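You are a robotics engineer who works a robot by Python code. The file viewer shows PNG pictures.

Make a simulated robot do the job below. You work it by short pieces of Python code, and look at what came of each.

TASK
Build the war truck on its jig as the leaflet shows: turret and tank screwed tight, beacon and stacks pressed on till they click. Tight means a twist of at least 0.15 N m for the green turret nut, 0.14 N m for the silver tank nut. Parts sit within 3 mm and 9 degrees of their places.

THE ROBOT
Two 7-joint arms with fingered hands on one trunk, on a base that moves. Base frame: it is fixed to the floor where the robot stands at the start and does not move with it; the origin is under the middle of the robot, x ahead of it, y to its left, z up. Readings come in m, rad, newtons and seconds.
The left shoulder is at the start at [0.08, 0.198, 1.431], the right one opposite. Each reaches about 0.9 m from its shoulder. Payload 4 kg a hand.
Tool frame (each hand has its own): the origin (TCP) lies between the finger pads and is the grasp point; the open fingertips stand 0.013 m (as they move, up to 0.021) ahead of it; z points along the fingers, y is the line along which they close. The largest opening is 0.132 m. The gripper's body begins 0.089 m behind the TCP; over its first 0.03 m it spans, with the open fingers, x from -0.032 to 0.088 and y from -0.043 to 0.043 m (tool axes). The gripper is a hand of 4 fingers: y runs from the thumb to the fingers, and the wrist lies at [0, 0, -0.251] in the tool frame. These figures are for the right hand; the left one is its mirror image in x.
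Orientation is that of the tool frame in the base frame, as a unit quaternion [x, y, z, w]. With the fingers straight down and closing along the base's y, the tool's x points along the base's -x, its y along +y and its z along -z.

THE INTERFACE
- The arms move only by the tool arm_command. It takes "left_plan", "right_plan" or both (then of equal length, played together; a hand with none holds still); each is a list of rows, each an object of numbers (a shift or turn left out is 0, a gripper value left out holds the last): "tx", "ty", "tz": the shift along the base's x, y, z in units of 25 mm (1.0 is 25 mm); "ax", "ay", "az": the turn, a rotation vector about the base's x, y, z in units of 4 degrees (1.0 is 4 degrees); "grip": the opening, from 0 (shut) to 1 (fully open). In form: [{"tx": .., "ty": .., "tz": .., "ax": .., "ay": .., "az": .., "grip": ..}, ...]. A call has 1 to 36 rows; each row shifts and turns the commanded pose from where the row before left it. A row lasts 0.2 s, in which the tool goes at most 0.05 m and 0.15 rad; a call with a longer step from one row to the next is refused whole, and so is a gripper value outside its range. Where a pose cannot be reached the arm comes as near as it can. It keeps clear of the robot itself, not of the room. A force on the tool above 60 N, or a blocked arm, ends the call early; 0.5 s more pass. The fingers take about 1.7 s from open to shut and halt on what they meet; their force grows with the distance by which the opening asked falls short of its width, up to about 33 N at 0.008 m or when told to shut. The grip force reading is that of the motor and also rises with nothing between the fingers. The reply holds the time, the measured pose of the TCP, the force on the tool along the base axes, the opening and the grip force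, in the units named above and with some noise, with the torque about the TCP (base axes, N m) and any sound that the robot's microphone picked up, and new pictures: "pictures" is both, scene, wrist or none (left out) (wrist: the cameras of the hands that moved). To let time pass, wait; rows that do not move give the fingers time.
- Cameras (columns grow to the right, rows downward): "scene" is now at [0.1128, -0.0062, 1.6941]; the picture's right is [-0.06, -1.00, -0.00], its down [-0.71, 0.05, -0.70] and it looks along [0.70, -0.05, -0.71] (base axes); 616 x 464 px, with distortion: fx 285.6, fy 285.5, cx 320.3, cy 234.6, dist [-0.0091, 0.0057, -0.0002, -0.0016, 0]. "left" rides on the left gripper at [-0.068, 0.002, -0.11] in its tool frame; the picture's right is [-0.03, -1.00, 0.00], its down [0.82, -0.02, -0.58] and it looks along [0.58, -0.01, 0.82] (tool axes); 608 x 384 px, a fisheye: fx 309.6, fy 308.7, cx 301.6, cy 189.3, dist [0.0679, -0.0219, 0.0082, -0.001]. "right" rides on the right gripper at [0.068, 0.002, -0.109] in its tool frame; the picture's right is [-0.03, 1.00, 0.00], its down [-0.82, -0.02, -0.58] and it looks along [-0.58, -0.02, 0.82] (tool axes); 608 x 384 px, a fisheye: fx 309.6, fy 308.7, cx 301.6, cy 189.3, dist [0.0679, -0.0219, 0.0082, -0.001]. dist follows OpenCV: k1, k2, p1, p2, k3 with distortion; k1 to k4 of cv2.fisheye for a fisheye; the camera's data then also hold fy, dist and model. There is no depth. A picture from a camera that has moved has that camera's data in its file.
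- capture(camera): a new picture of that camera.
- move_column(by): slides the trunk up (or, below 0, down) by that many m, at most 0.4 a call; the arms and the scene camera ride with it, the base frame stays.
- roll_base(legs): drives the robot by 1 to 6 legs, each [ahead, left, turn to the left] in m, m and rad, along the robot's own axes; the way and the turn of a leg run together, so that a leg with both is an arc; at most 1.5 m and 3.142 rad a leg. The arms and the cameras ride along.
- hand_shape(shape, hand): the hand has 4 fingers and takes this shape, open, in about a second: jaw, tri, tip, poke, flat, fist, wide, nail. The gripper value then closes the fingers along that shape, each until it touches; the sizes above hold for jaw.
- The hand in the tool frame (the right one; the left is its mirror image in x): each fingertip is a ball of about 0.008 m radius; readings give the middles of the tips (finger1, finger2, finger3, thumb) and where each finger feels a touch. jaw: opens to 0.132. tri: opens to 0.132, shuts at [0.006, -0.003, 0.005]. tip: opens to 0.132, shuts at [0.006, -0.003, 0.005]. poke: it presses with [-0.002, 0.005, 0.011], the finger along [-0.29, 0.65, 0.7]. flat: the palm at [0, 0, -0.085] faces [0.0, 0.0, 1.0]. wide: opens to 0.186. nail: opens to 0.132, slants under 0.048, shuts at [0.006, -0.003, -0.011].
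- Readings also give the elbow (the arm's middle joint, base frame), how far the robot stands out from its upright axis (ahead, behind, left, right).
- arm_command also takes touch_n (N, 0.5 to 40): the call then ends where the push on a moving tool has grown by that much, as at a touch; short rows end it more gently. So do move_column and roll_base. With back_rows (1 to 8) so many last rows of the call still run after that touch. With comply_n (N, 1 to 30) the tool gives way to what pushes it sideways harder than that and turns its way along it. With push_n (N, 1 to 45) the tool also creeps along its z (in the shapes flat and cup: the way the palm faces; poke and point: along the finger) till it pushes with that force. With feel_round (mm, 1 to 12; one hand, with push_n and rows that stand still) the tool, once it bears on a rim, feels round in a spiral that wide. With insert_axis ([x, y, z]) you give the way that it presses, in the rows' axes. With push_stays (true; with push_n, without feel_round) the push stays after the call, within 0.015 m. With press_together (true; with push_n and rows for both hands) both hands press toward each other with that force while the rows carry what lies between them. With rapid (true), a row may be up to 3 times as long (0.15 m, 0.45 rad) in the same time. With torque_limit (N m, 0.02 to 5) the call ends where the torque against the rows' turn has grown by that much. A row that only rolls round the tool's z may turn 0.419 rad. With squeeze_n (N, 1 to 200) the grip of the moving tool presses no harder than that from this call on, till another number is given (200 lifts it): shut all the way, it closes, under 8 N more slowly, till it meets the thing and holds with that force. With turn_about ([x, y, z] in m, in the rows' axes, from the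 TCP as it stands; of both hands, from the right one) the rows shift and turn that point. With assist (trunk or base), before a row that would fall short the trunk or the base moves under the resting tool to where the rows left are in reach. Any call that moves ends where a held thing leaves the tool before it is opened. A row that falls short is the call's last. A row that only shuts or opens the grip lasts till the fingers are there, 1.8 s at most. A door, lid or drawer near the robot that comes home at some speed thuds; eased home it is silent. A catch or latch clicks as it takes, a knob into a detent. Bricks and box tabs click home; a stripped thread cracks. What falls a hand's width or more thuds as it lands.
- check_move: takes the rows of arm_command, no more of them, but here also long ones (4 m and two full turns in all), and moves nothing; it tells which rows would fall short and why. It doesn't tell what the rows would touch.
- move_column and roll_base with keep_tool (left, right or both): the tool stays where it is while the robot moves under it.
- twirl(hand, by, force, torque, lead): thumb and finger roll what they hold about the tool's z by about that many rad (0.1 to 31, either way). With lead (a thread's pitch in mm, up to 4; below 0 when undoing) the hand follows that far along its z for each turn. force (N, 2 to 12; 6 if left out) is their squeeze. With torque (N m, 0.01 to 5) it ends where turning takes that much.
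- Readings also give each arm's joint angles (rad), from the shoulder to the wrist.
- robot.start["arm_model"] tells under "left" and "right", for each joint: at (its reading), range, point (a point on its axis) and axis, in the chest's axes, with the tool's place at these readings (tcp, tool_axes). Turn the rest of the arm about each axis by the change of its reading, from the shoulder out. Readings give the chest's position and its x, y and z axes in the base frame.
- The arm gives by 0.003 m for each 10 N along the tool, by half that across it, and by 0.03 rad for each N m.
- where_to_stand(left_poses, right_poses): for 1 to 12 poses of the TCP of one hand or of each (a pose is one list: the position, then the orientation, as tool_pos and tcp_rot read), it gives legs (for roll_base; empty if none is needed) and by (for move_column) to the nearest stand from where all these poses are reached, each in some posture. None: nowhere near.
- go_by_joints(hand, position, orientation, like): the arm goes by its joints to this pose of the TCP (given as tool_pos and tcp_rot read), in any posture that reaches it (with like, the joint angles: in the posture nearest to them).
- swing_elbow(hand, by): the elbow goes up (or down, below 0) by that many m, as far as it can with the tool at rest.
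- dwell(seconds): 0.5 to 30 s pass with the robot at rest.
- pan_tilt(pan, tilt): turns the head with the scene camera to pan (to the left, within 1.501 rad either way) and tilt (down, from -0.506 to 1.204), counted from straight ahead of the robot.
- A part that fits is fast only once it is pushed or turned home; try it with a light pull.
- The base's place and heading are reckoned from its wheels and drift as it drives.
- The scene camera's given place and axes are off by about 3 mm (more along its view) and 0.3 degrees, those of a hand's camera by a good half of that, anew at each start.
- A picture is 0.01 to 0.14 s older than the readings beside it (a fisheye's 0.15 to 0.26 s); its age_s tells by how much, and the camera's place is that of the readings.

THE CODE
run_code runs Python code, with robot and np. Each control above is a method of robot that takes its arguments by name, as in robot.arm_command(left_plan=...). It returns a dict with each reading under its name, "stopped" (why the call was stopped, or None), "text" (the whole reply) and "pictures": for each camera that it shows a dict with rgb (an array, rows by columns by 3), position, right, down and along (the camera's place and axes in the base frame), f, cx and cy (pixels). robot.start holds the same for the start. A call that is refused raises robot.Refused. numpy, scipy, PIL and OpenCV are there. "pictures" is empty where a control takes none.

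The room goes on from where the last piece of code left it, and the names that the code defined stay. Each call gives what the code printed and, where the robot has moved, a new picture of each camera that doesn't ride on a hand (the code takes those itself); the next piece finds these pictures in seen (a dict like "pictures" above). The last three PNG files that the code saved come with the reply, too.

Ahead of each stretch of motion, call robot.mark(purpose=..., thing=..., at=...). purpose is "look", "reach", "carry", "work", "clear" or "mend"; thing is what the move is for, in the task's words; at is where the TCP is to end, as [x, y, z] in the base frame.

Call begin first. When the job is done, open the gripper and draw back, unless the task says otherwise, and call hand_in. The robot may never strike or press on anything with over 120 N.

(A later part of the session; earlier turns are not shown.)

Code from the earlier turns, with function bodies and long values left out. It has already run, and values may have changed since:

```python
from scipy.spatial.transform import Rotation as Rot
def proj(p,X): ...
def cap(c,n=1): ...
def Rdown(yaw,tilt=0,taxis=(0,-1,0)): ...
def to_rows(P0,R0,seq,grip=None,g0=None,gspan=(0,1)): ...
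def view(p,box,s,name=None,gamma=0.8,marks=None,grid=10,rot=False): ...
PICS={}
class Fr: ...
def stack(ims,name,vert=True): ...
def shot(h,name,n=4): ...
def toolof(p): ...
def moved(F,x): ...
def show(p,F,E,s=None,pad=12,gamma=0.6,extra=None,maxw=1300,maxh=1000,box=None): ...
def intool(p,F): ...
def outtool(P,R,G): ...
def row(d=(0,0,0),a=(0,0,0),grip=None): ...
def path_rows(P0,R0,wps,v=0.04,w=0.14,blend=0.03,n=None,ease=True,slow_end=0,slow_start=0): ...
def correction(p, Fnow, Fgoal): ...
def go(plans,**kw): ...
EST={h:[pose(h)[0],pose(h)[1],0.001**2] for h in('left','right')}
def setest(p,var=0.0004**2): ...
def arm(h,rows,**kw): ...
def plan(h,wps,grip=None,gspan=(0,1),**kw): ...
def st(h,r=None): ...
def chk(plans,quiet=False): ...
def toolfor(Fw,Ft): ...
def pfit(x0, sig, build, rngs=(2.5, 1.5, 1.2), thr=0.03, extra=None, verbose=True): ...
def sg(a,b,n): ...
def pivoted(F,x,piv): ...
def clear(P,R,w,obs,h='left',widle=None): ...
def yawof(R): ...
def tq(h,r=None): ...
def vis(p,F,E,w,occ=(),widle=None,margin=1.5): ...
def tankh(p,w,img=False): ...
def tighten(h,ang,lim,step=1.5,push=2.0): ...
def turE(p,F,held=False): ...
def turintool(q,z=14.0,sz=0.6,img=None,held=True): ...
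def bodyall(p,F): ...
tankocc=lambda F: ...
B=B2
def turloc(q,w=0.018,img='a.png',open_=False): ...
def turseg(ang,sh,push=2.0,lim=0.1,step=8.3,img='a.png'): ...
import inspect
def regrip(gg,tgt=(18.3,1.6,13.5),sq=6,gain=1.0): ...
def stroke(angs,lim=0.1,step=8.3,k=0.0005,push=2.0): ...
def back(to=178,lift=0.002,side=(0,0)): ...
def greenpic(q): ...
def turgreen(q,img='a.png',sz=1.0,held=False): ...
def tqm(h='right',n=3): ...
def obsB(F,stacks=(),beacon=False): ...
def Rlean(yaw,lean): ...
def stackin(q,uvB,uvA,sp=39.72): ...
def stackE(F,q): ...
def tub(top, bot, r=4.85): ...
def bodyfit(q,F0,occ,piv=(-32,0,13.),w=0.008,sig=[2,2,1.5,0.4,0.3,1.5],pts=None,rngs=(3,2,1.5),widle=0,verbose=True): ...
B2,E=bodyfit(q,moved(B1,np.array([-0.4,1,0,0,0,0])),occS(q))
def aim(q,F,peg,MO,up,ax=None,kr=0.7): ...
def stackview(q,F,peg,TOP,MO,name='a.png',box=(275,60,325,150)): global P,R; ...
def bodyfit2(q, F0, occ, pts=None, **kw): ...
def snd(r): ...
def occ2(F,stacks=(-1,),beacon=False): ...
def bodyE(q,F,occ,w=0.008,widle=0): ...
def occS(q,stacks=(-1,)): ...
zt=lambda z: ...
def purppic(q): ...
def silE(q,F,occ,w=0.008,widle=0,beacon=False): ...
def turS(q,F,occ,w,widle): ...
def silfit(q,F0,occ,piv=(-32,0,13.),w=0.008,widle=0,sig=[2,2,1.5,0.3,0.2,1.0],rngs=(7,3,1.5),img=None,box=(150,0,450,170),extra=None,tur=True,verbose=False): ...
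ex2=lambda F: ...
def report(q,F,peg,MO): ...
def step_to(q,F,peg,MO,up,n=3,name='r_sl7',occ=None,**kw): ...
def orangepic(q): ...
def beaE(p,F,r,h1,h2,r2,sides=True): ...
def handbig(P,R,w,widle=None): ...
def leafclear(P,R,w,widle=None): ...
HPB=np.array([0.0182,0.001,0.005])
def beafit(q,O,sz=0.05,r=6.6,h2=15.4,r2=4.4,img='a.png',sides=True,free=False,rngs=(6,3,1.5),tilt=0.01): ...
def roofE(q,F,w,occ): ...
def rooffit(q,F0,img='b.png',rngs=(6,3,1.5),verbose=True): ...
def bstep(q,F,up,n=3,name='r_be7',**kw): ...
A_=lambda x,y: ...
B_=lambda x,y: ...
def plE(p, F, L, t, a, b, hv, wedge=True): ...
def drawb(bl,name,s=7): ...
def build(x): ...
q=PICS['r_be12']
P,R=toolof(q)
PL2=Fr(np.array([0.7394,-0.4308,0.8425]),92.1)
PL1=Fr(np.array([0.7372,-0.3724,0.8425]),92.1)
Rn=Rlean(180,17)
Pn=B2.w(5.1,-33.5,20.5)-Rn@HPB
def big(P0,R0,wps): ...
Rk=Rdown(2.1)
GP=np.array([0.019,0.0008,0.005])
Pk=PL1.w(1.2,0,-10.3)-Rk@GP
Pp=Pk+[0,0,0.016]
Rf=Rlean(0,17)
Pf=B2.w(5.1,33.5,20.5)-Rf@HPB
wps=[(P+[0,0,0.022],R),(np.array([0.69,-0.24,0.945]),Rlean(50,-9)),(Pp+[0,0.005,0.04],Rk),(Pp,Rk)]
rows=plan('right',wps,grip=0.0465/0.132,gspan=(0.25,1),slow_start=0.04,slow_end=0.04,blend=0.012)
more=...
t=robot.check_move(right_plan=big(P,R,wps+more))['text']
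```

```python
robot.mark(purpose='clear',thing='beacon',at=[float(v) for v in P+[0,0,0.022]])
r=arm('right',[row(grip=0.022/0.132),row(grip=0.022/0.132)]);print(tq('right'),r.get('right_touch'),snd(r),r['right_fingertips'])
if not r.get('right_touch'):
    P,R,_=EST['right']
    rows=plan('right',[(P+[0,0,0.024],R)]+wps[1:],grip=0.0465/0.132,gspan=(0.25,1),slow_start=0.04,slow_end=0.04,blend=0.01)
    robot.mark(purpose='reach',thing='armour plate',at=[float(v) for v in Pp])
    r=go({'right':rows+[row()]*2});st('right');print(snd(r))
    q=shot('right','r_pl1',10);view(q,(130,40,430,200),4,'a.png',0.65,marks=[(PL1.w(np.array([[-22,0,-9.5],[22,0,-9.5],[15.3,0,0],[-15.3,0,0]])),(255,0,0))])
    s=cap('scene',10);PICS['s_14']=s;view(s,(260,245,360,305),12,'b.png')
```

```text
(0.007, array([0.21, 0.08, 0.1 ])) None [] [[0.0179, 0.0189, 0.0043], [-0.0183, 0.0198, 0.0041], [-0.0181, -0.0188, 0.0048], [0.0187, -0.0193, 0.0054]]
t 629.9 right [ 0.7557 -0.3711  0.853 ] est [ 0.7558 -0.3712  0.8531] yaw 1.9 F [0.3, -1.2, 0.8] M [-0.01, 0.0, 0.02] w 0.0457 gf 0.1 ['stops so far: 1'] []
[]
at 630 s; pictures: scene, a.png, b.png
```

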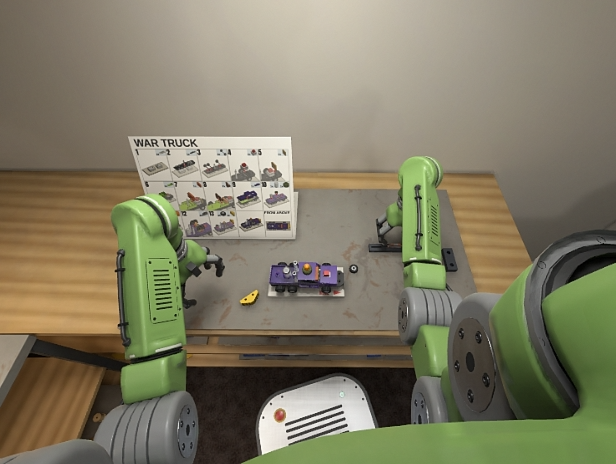

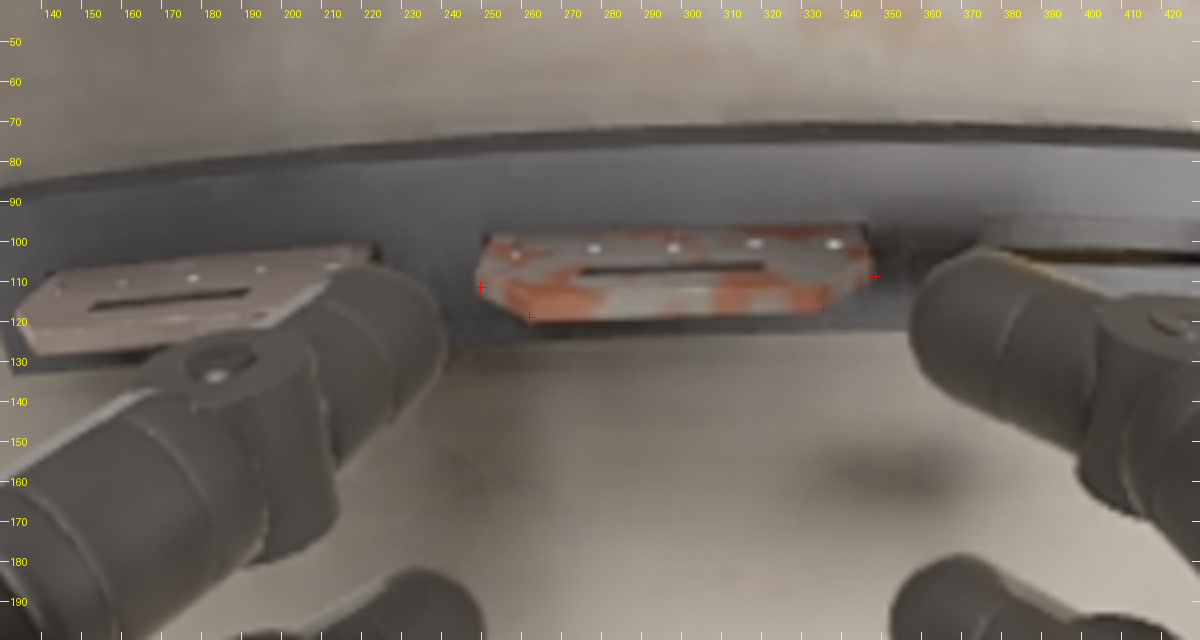

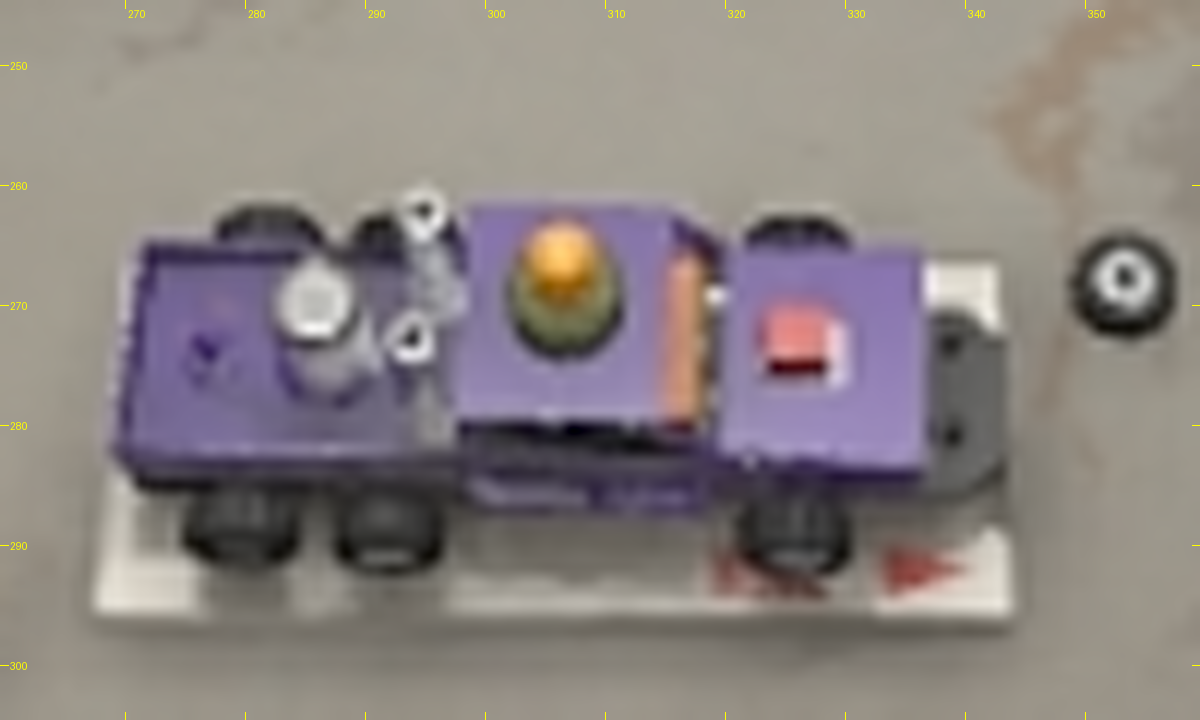

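```python
PLS=[44.0,2.9,6.7,9.3,19.5]
def plfit(q,F0,hv=None,w=0.046,sig=(2,2,1.0,0.5,0.1,1.5),img='a.png',rngs=(3,2,1.2),widle=None,free=False,box=None,both=None):
    S=list(PLS)
    if hv: S[4]=hv
    E0=plE(q,F0,*S);keep=vis(q,F0,np.c_[E0,np.arange(len(E0))],w,widle=widle,margin=0.7)[:,-1].astype(int)
    def build(x):
        S2=np.array(S)+np.r_[0,x[6:10]];F=moved(F0,x[:6]);out=[(q,F,plE(q,F0,*S2)[keep])]
        if both is not None:
            F2=moved(F,np.array([both+x[10],x[11],0,0,0,0]));E2=plE(q,moved(F0,np.array([both,0,0,0,0,0.])),*S2)
            k2=vis(q,moved(F0,np.array([both,0,0,0,0,0.])),np.c_[plE(q,moved(F0,np.array([both,0,0,0,0,0.])),*S),np.arange(len(E2))],w,margin=0.7)[:,-1].astype(int);out.append((q,F2,E2[k2]))
        return out
    x=pfit(np.zeros(12),list(sig)+([0.3,0.7,1,1.5] if free else [0.01]*4)+[0.5,0.5],build,rngs=rngs,thr=0.02,verbose=free)
    bl=build(x);_,F,E=bl[0]
    if img: show(q,F,E,box=box,s=7 if box is None else 5,pad=22,extra=[(bl[1][1].w(bl[1][2][:,:3]),(255,0,0))] if both else None).save(img)
    return F,x
F,x=plfit(q,moved(PL1,np.array([0,0.8,0,0,0,0])),free=True,both=-58.4,box=(130,70,380,150));P,R=toolof(q)
print(F.O,F.yaw,R.T@(F.w(0,0,-10.5)-P)*1000,np.degrees(np.arctan2((R.T@F.R[:,0])[0],(R.T@F.R[:,0])[1])))
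```

```text
x [-0.64 -0.22 -1.41 -0.45 -0.01  0.8   0.05 -0.06 -0.62  1.19  0.1   0.71] 
sd [0.09 0.21 0.52 0.42 0.1  0.2  0.1  0.15 0.43 0.52 0.29 0.23] ['64/64 med 0.33', '50/50 med 0.29']
box (130, 70, 380, 150) s 5.0
[ 0.7366 -0.3731  0.8411] 92.89515931426459 [18.1266  0.2295 23.6213] 0.9951856578373436
at 630 s; pictures: a.png
```

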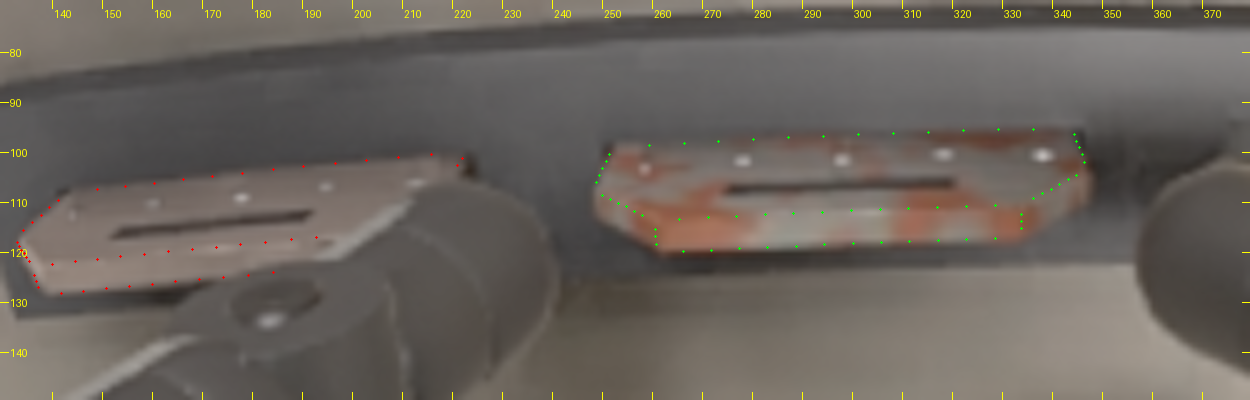

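```python
PLS=[44.0,2.95,6.65,8.9,20.0]
def plgoal(q,F,g,dyaw=True):
    P,R=toolof(q);Rn=R
    if dyaw:
        u=R.T@F.R[:,0];a=np.arctan2(u[0],abs(u[1]))*np.sign(u[1]);Rn=R@Rot.from_rotvec([0,0,-a]).as_matrix()
    return F.w(0,0,-10.5)-Rn@np.array(g)/1000,Rn
setest(q);Pn_,Rn_=plgoal(q,F,(18.9,-0.3,12.0));print((Pn_-P)*1000,yawof(Rn_),yawof(R))
robot.mark(purpose='reach',thing='armour plate',at=[float(v) for v in Pn_-[0,0,0.007]])
rows=plan('right',[(Pn_+[0,0,0.004],Rn_),(Pn_,Rn_)],grip=0.045/0.132,v=0.004,blend=0.002)
r=go({'right':rows+[row()]*2});print(len(rows),tq('right'),r.get('right_touch'),r['right_fingertips'])
q=shot('right','r_pl2',10);F,x=plfit(q,F,both=-58.4,w=0.045,box=(130,70,380,160));P,R=toolof(q)
print(F.O,F.yaw,R.T@(F.w(0,0,-10.5)-P)*1000,np.degrees(np.arctan2((R.T@F.R[:,0])[0],(R.T@F.R[:,0])[1])))
```

```text
[  0.7102   0.8578 -11.6248] 2.895437818141972 1.9002528185741228
5 (0.033, array([-0.73,  0.14,  0.35])) None [[0.0182, 0.0297, 0.0059], [-0.018, 0.0305, 0.0047], [-0.0177, -0.0305, 0.0054], [0.0189, -0.0304, 0.0058]]
box (130, 70, 380, 160) s 5.0
[ 0.7364 -0.3727  0.8421] 92.17910867619342 [19.0111  0.1702 11.5499] -0.48847515599705627
at 631 s; pictures: scene, a.png
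```

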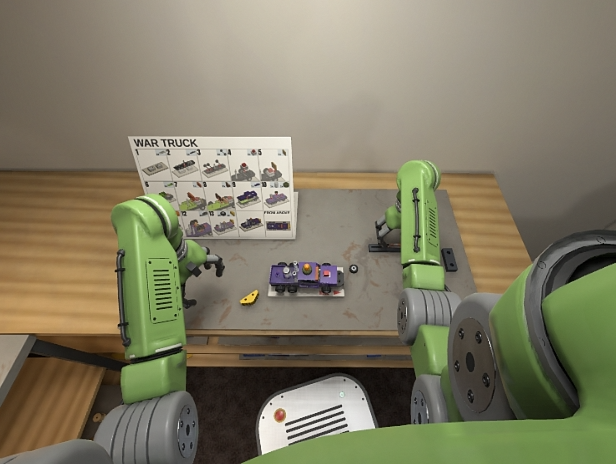

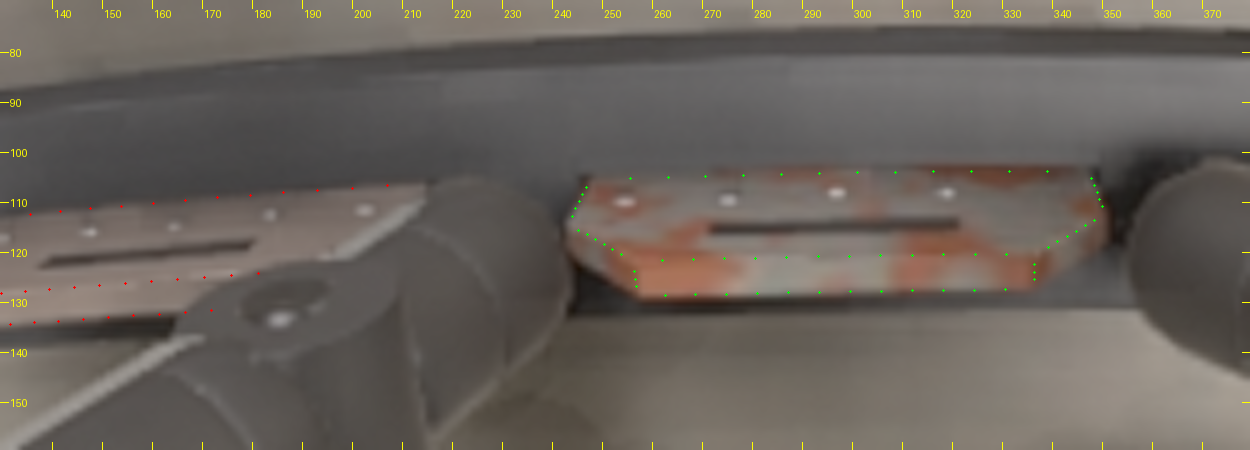

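```python
r=arm('right',[row([0,0,-0.0012])]*4+[row([0,0,-0.0007])]*3+[row()]*2,touch_n=2.5);print(r['stopped'],tq('right'),r.get('right_touch'),r['right_fingertips'])
q=shot('right','r_pl3',10);F,x=plfit(q,F,both=-58.4,w=0.045,box=(130,70,380,160));P,R=toolof(q)
print(F.O,F.yaw,R.T@(F.w(0,0,-10.5)-P)*1000,np.degrees(np.arctan2((R.T@F.R[:,0])[0],(R.T@F.R[:,0])[1])),x[10:])
```

```text
stopped in row 7 (right hand): the force on the tool changed by as much as was asked; the commanded pose now lies on the row's line, as far along as the tool got (-0.028, array([-0.2,  1.2,  0.4])) [None, None, None, [0.0199, -0.0356, 0.0048]] [[0.0179, 0.0304, 0.005], [-0.018, 0.0305, 0.0047], [-0.0177, -0.0305, 0.0054], [0.0181, -0.031, 0.0058]]
box (130, 70, 380, 160) s 5.0
[ 0.7357 -0.3733  0.8426] 91.94966263742053 [19.423  -0.4441  6.218 ] -0.6224222795372035 [-0.3811  0.2533]
at 634 s; pictures: scene, a.png
```

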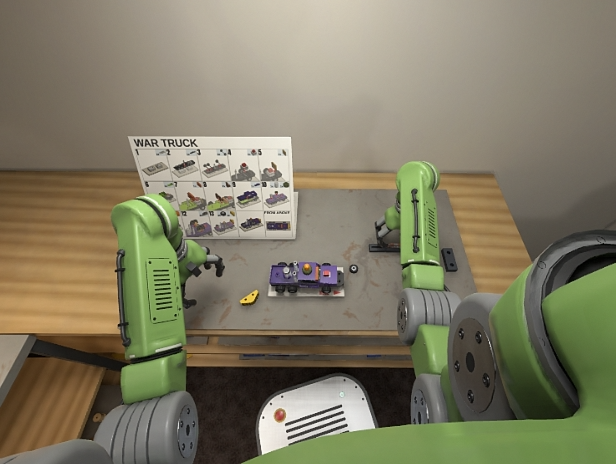

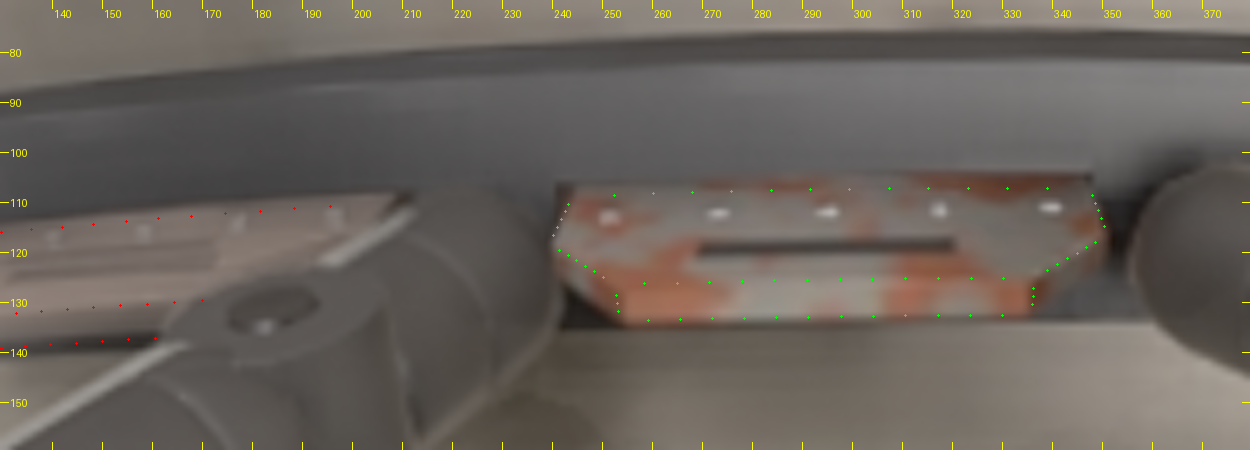

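```python
d=R@np.array([0.0003,0.0,0.0012])
r=arm('right',[row(d/3)]*3+[row()]*2,touch_n=3);print(r['stopped'],tq('right'),r.get('right_touch'))
r=arm('right',[row(grip=0.036/0.132),row(),row()],squeeze_n=4.5);print(r['stopped'],tq('right'),r.get('right_touch'),r['right_grip_force'],r['right_fingertips'])
q=shot('right','r_pl4',10);F,x=plfit(q,F,both=-58.4,w=0.043,box=(130,70,380,160),sig=(2,2,1,3,0.5,1.5));P,R=toolof(q)
print(F.O,F.yaw,R.T@(F.w(0,0,-10.5)-P)*1000,np.degrees(np.arctan2((R.T@F.R[:,0])[0],(R.T@F.R[:,0])[1])),x[:6])
```

```text
None (-0.019, array([0.55, 1.18, 2.77])) [[0.0165, 0.0302, 0.0137], None, None, [0.0201, -0.0346, 0.0052]]
None (0.036, array([-0.07, -0.22,  1.42])) [[0.0188, 0.022, 0.0067], None, None, [0.0196, -0.0243, 0.0051]] 4.5 [[0.0177, 0.0262, 0.0052], [-0.0182, 0.0213, 0.0027], [-0.0175, -0.0213, 0.003], [0.0185, -0.0292, 0.0046]]
box (130, 70, 380, 160) s 5.0
[ 0.7361 -0.3735  0.8426] 91.67981275231516 [19.7959 -0.1044  5.1304] -1.4880181428532167 [-0.2816 -0.457  -0.0726  0.4216  0.365  -0.2654]
at 637 s; pictures: scene, a.png
```

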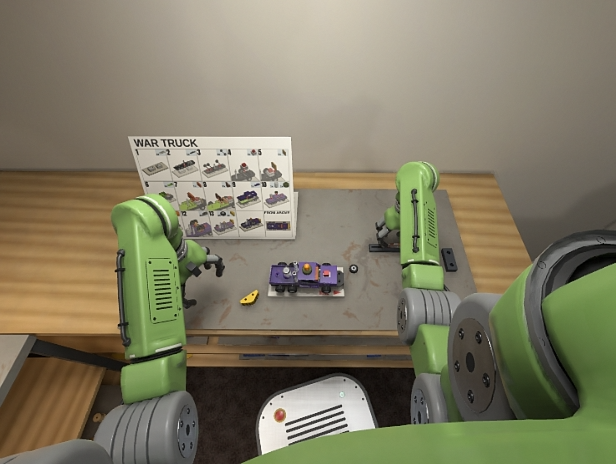

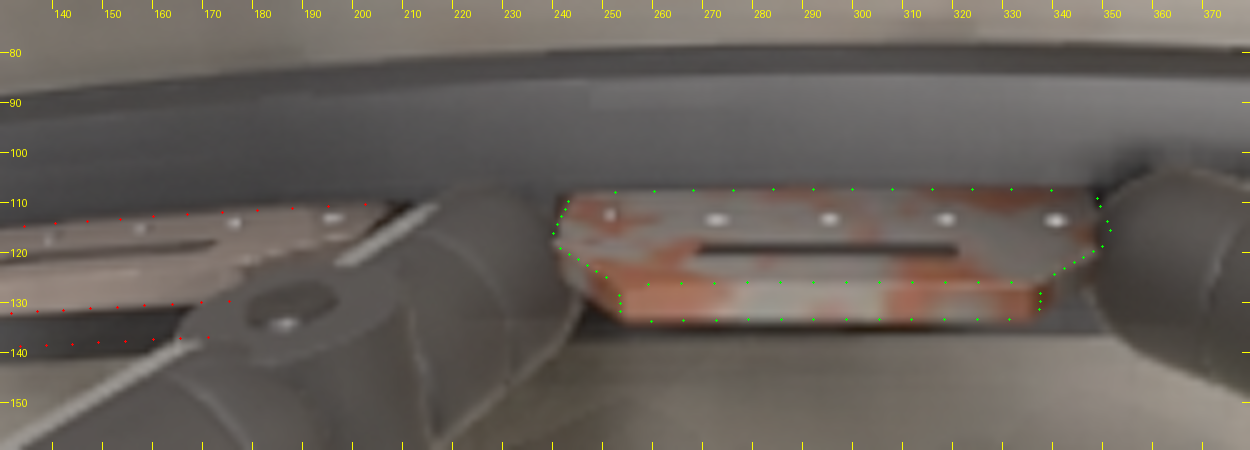

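```python
setest(q);Fh=intool(q,F)
robot.mark(purpose='carry',thing='armour plate',at=[float(v) for v in Pf+[0,0,0.03]])
r=arm('right',[row([0,0,0.0008]),row([0,0,0.0012]),row([0,0,0.002]),row([0,0,0.003]),row([0,0,0.004]),row([0,0,0.004]),row([0,0,0.002]),row(),row()]);print(r['stopped'],tq('right'),r.get('right_touch'),r['right_grip_force'],snd(r))
q=shot('right','r_pl5',10);P,R=toolof(q)
view(q,(130,70,380,160),5,'a.png',0.6)
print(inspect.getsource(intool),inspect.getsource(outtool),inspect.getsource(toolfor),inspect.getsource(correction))
```

```text
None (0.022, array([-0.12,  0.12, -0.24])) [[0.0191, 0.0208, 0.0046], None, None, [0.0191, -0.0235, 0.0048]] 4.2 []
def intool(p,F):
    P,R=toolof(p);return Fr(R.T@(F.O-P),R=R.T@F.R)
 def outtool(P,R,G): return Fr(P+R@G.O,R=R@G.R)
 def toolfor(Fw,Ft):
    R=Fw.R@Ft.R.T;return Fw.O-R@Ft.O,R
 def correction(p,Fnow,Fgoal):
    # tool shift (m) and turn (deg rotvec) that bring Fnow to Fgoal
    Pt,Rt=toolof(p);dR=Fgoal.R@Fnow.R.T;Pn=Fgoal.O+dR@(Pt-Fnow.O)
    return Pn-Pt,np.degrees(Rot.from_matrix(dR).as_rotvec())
at 639 s; pictures: scene, a.png
```

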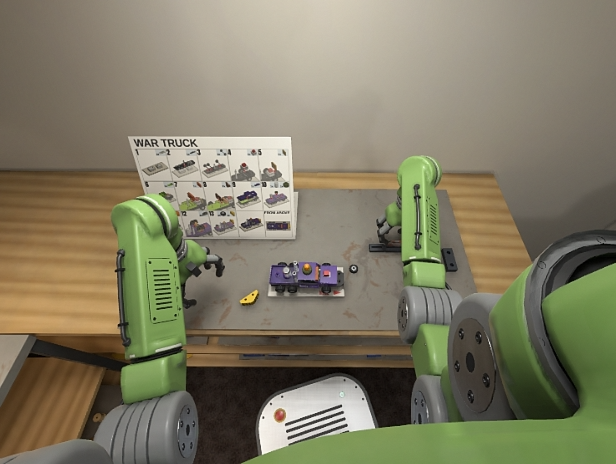

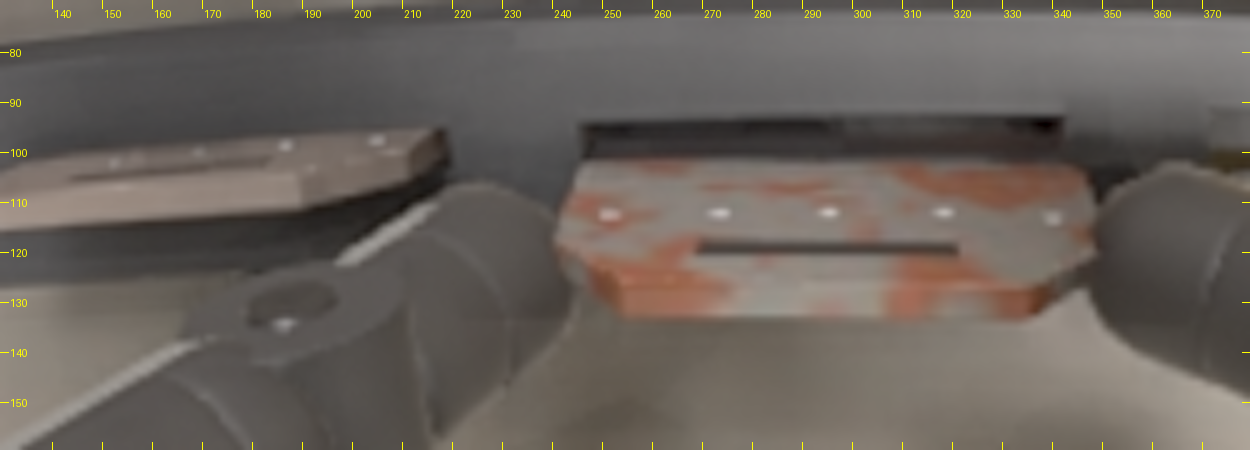

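```python
q=shot('right','r_pl5',20);P,R=toolof(q);F0=outtool(P,R,Fh)
def plE2(p,F,L,t,a,b,H):
    c=F.l(p['position']);s=np.sign(c[1]);vn,vf=s*t/2,-s*t/2;h=L/2
    E=[sg((-h+a+1,vn,0),(h-a-1,vn,0),12),sg((-h+a+1,vf,0),(h-a-1,vf,0),16),sg((-h+1.5,vn,-H),(h-1.5,vn,-H),24)]
    for g in(1,-1):
        E+=[sg((g*(h-a+0.7),vf,-0.7*b/a),(g*(h-3),vf,-b+3*b/a),5),sg((g*h,vn,-15),(g*h,vn,-H+0.7),9)]
    return np.vstack(E)
def plhand(q,G,H=None,img='a.png',verbose=True,sig=(1,1,0.7,3,1,1),rngs=(2.5,1.5,1.2)):
    P,R=toolof(q);F0=outtool(P,R,G);piv=np.array([0,0,-10.4])
    def build(x): return [(q,pivoted(F0,x[:6],piv),plE2(q,F0,44,2.95,6.65,8.9,(H or 26.5)+x[6]))]
    x=pfit(np.zeros(7),list(sig)+[0.01 if H else 1.5],build,rngs=rngs,thr=0.02,verbose=verbose);_,F,E=build(x)[0]
    if img: show(q,F,E,box=(230,85,365,145),s=9).save(img)
    G=intool(q,F);print('plate pinch pt in tool',(G.w(0,0,-10.4)*1000).round(2),'bottom',(G.w(0,0,-(H or 26.5+x[6]))*1000).round(2),'u',G.R[:,0].round(3),'lean',np.degrees(np.arcsin(-G.R[0,2])).round(1))
    return G,x
G1,x=plhand(q,Fh);PH=26.5+x[6]
```

```text
x [-0.21 -0.16 -1.18  0.33  0.1  -0.82  0.2 ] 
sd [0.13 0.15 0.46 0.65 0.58 0.24 0.73] ['80/80 med 0.20']
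box (230, 85, 365, 145) s 9.0
plate pinch pt in tool [19.63 -0.33  6.21] bottom [19.52 -0.46 22.51] u [-0.04   0.999  0.008] lean -0.4
at 639 s; pictures: a.png
```

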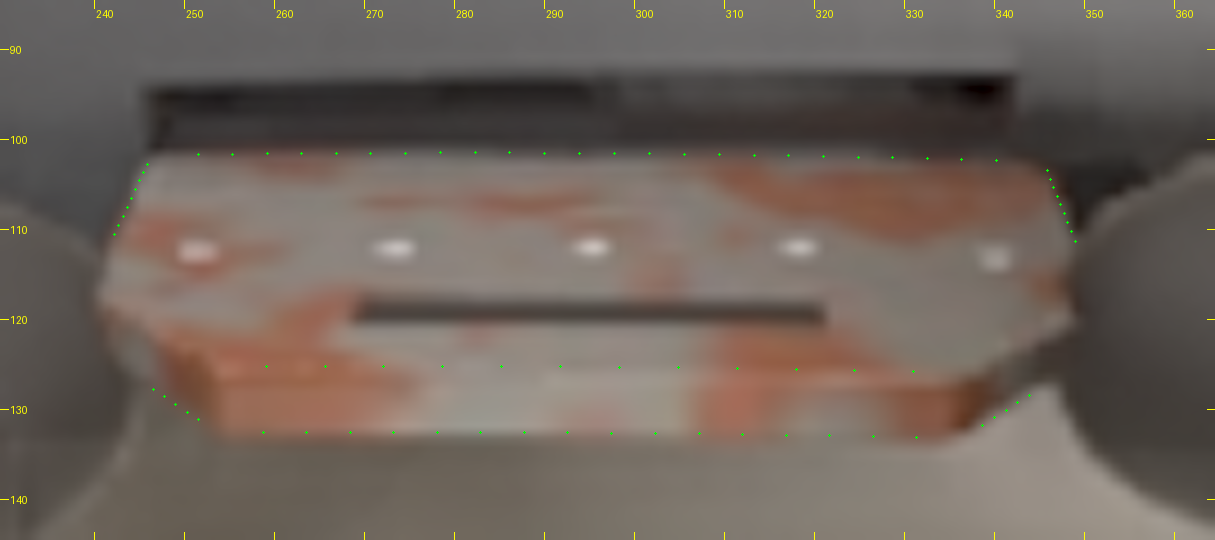

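```python
def plgoalF(F,s,th,u,sv,w):
    t=np.radians(th);ew=np.array([0,s*np.sin(t),np.cos(t)]);ev=np.array([0,-s*np.cos(t),np.sin(t)]);eu=np.cross(ev,ew)
    return Fr(F.w(*(np.array([u,s*sv,w])+PH*ew)),R=F.R@np.c_[eu,ev,ew])
Bc=Fr(B.w(1.0,-0.3,0.3),B.yaw-0.2)
setest(q);Pt,Rt=toolfor(plgoalF(Bc,1,18,5.1,32.5,22),G1);print(Pt,yawof(Rt),Rt[:,2])
wps=[(P+[0,0.005,0.03],R),(np.array([0.715,-0.22,0.915]),Rlean(0,12)),(Pt+[0.012,0,0.02],Rt),(Pt,Rt)]
seq=path_rows(P,R,wps,v=0.035,slow_start=0.02,slow_end=0.04,blend=0.012)
print([min(clear(a,b,0.042,obsB(Bc,(-1,1),True),'right',0.03).values()) for a,b in seq])
robot.mark(purpose='carry',thing='armour plate',at=[float(v) for v in Pt])
r=go({'right':to_rows(P,R,seq)+[row()]*2});st('right');print(snd(r))
q=shot('right','r_pl6',14);G1,x=plhand(q,G1,PH);view(q,(130,0,470,200),4,'b.png',0.55)
```

```text
[ 0.6741 -0.1294  0.8911] 1.7699222688721459 [-0.3158  0.0095 -0.9488]
[145.7, 147.0, 124.2, 101.3, 79.7, 64.3, 58.7, 41.3, 31.6, 18.7, 7.0, 5.2]
t 641.9 right [ 0.6746 -0.1282  0.8899] est [ 0.6744 -0.1286  0.8904] yaw 1.7 F [-0.1, -0.4, -0.1] M [-0.01, 0.0, 0.0] w 0.0388 gf 4.6 ['stops so far: 1'] [('right_touch', [[0.0188, 0.0212, 0.0049], None, None, [0.0194, -0.0231, 0.005]])]
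[]
x [ 0.76 -0.12 -0.66  0.38 -0.09 -0.25 -0.  ] 
sd [0.12 0.15 0.36 0.26 0.6  0.26 0.01] ['79/80 med 0.19']
box (230, 85, 365, 145) s 9.0
plate pinch pt in tool [19.48  0.41  6.87] bottom [19.47  0.31 23.18] u [-0.045  0.999  0.006] lean -0.0
at 642 s; pictures: scene, a.png, b.png
```

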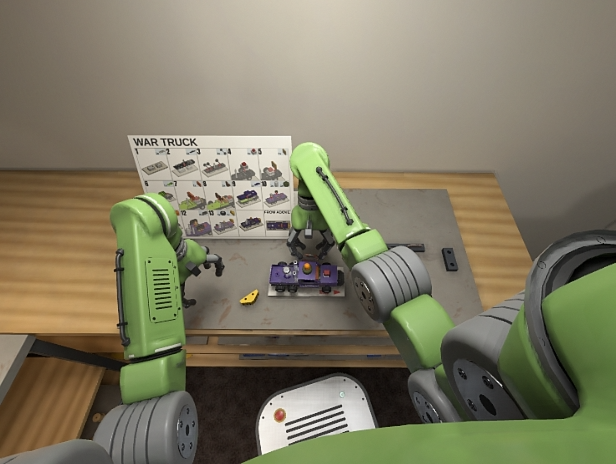

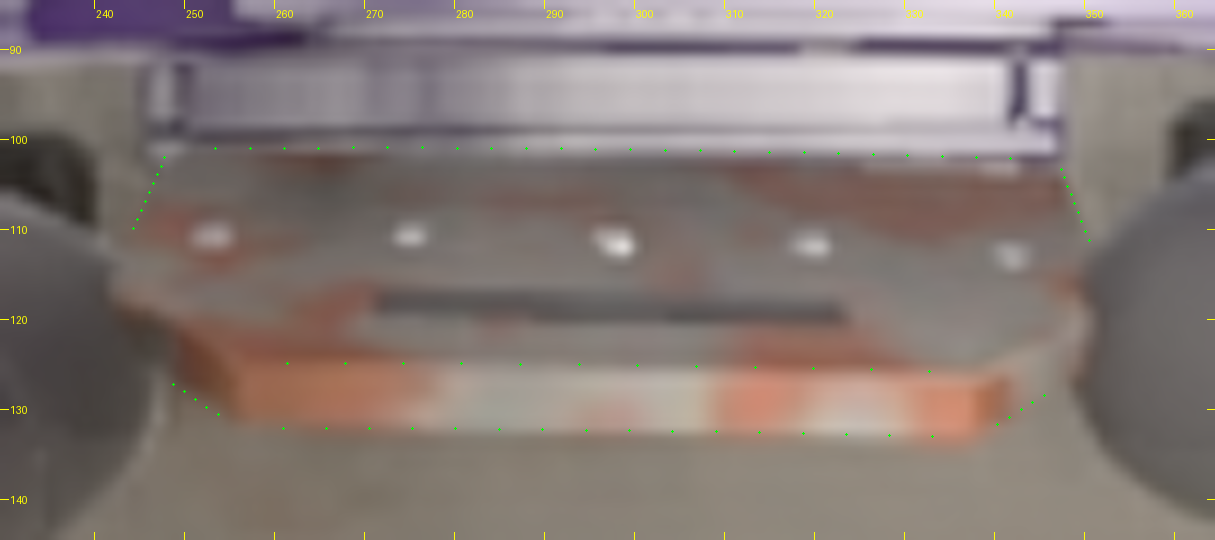

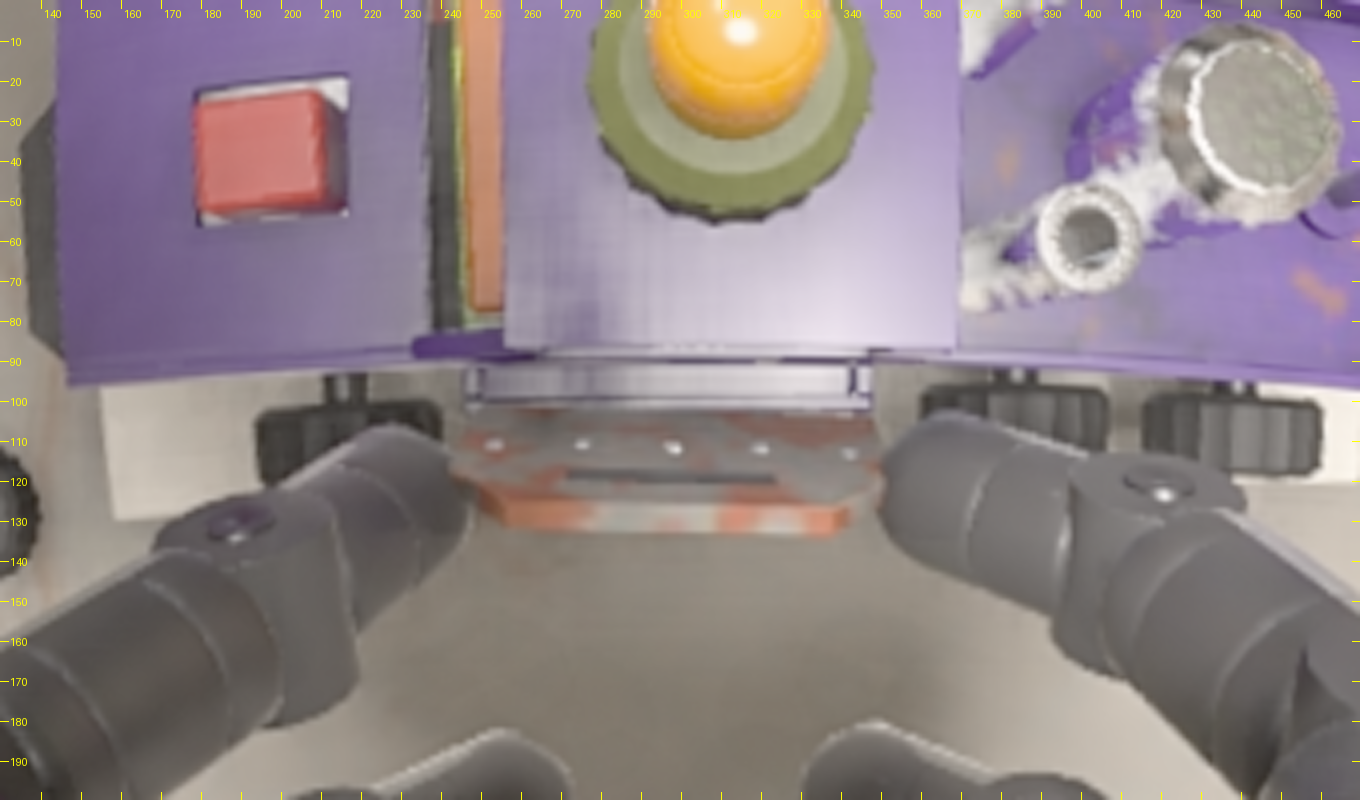

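```python
PK=dict(u0=-17.4,u1=27.6,si=29.87,so=31.87,hp=8.0)
def pkE(q,F,s,K=None):
    K=K or PK;E=[sg((K['u0']-1.5,s*K['so'],K['hp']),(K['u1']+1.5,s*K['so'],K['hp']),20),sg((K['u0']+1,s*K['si'],K['hp']),(K['u1']-1,s*K['si'],K['hp']),20)]
    for u in(K['u0']-2,K['u1']+2): E+=[sg((u,s*26.5,K['hp']),(u,s*31.3,K['hp']),6)]
    for u in(K['u0'],K['u1']): E+=[sg((u,s*26.5,K['hp']),(u,s*29.3,K['hp']),4)]
    return np.vstack(E)
def sideE(q,F,s):
    E=[sg((-23.8,s*0,37.2),(-23.8,s*24,37.2),14),sg((21.6,s*0,37.2),(21.6,s*22,37.2),14),sg((-22,s*24.8,37.2),(20,s*24.8,37.2),20),
       sg((36,s*25.87,19),(76,s*25.87,19),20),sg((-28,s*25.87,13.05),(-90,s*25.87,13.05),26),sg((77.1,-s*10,19),(77.1,s*24,19),14)]
    return np.vstack(E)
def pkfit(q,F0,s,G=None,w=0.040,img='b.png',rngs=(4,2,1.2),verbose=True,pocket=True,box=(135,40,470,140),sc=4):
    P,R=toolof(q);occ=[(F0.w(-32,15*s,z),6.5) for z in range(10,56,4)]
    if G is not None:
        Fp=outtool(P,R,G);occ+=[(Fp.w(u,0,z),2.2) for u in np.arange(-21,21.1,2) for z in np.arange(-PH+1.2,0,2.5)]
    E=sideE(q,F0,s)
    if pocket: E=np.vstack([E,pkE(q,F0,s)])
    E=vis(q,F0,E,w,occ);piv=np.array([5,28*s,8.])
    x=pfit(np.zeros(6),[2,2,1.5,0.4,0.3,1.2],lambda x:[(q,pivoted(F0,x,piv),E)],rngs=rngs,thr=0.02,verbose=verbose);F=pivoted(F0,x,piv)
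    if img: show(q,F,E,box=box,s=sc,gamma=0.7,extra=[(F.w(pkE(q,F,s)[:,:3]),(255,0,0))]).save(img)
    return F
def plrep(q,F,G,s):
    P,R=toolof(q);Fp=outtool(P,R,G);c=[F.l(Fp.w(u,1.5,-PH))*[1,s,1] for u in(-22,22)];c.sort(key=lambda a:a[0])
    ew=F.R.T@Fp.R[:,2];bs=[F.l(P+R@np.array([0.0182,y,0.005]))*[1,s,1] for y in(0.0285,-0.0285)];bs.sort(key=lambda a:a[0])
    print('inner bottom corners rear',c[0].round(2),'front',c[1].round(2),'lean %.1f'%np.degrees(np.arctan2(s*ew[1],ew[2])),'balls',bs[0].round(1),bs[1].round(1))
    return Fp
print(Bc.l(q['position']))
B9=pkfit(q,Bc,1,G1,pocket=False,rngs=(5,3,1.5))
show(q,B9,pkE(q,B9,1),box=(235,78,360,112),s=10,gamma=0.9).save('a.png');plrep(q,B9,G1,1)
```

```text
[  3.8614  28.6438 160.9843]
x [ 0.2   0.13 -0.05  0.28 -0.79  0.59] 
sd [0.1  0.08 0.33 0.23 0.2  0.05] ['105/108 med 0.39']
box (135, 40, 470, 140) s 4.0
box (235, 78, 360, 112) s 10.0
inner bottom corners rear [-17.29  31.54  21.68] front [26.7  30.79 21.18] lean 18.4 balls [-23.1  38.9  38.7] [33.9 40.2 36.9]
at 642 s; pictures: b.png, a.png
```

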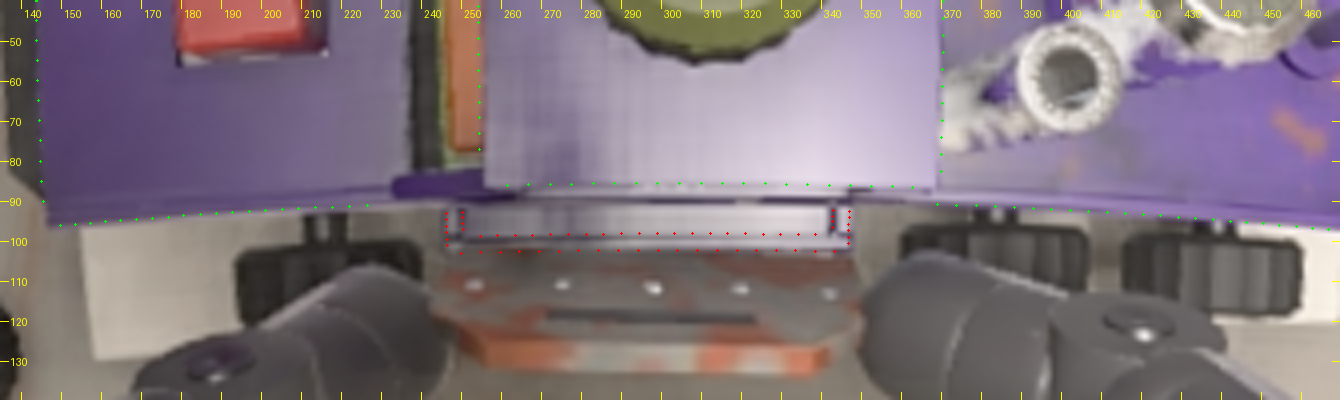

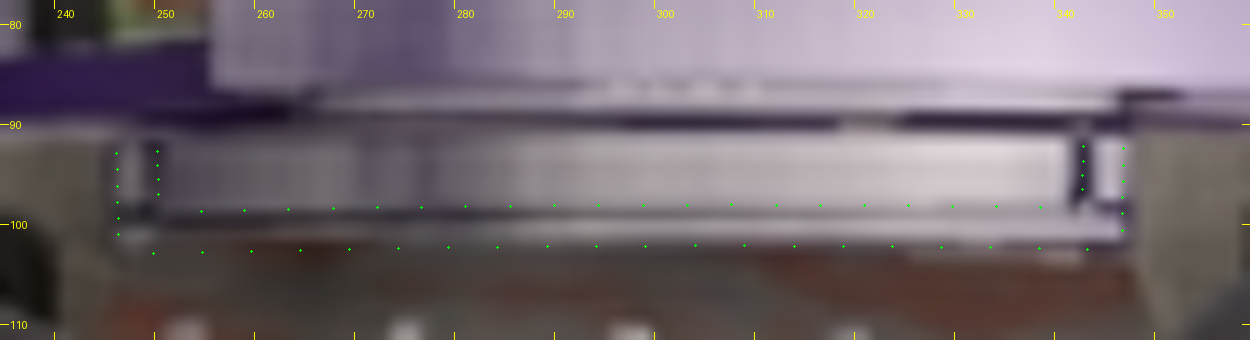

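```python
G1=Fr(G1.O+np.array([0.0004,0,-0.0009]),R=G1.R)  # depth back to the value found in the rack, along the line of sight
def plmove(q,F,G,s,th,u,si,w,n=4,name='r_pl7',fixrot=True,**kw):
    # si, w: place of the inner bottom edge
    P,R=toolof(q);Fp=outtool(P,R,G)
    if th is None:
        ew=F.R.T@Fp.R[:,2];th=np.degrees(np.arctan2(s*ew[1],ew[2]))
    t=np.radians(th);Fg=plgoalF(F,s,th,u,si+1.5*np.cos(t),w-1.5*np.sin(t))
    if fixrot: d,a=correction(q,Fp,Fg)
    else: d,a=Fg.w(0,0,-PH)-Fp.w(0,0,-PH),np.zeros(3)
    print('move',(d*1000).round(2),a.round(2));k=np.r_[np.ones(n-1),0.6];k/=k.sum()
    r=arm('right',[row(d*c,a*c) for c in k]+[row()]*2,**kw);print(r['stopped'],tq('right'),r.get('right_touch'),r['right_grip_force'],snd(r))
    return pllook(F,G,s,name)
def pllook(F,G,s,name):
    q=shot('right',name,14);G2,x=plhand(q,G,PH,sig=(1,1,0.15,4,0.5,1),verbose=False,img=None)
    F2=pkfit(q,F,s,G2,verbose=False,rngs=(5,2.5,1.2));Fp=plrep(q,F2,G2,s)
    show(q,Fp,plE2(q,Fp,44,2.95,6.65,8.9,PH),box=(232,78,366,142),s=9,gamma=0.8,extra=[(F2.w(pkE(q,F2,s)[:,:3]),(255,0,0))]).save('a.png')
    return q,F2,G2
robot.mark(purpose='carry',thing='armour plate',at=[float(v) for v in toolfor(plgoalF(B9,1,18,5.1,27.9,6),G1)[0]])
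q,B9,G1=plmove(q,B9,G1,1,18,5.1,26.9,12.2,n=5)
```

```text
move [ -4.24   0.1  -10.02] [-0.65 -0.44  0.98]
None (-0.049, array([0.1 , 0.03, 0.04])) [[0.0181, 0.0206, 0.0049], None, None, [0.0212, -0.0223, 0.0044]] 4.9 []
plate pinch pt in tool [20.34  0.54  6.03] bottom [20.81  0.47 22.33] u [-0.057  0.998  0.006] lean 1.7
box (135, 40, 470, 140) s 4.0
inner bottom corners rear [-17.61  25.86  14.08] front [26.38 25.32 13.69] lean 19.5 balls [-23.4  33.7  30. ] [33.5 35.9 28.2]
box (232, 78, 366, 142) s 9.0
at 644 s; pictures: scene, b.png, a.png
```

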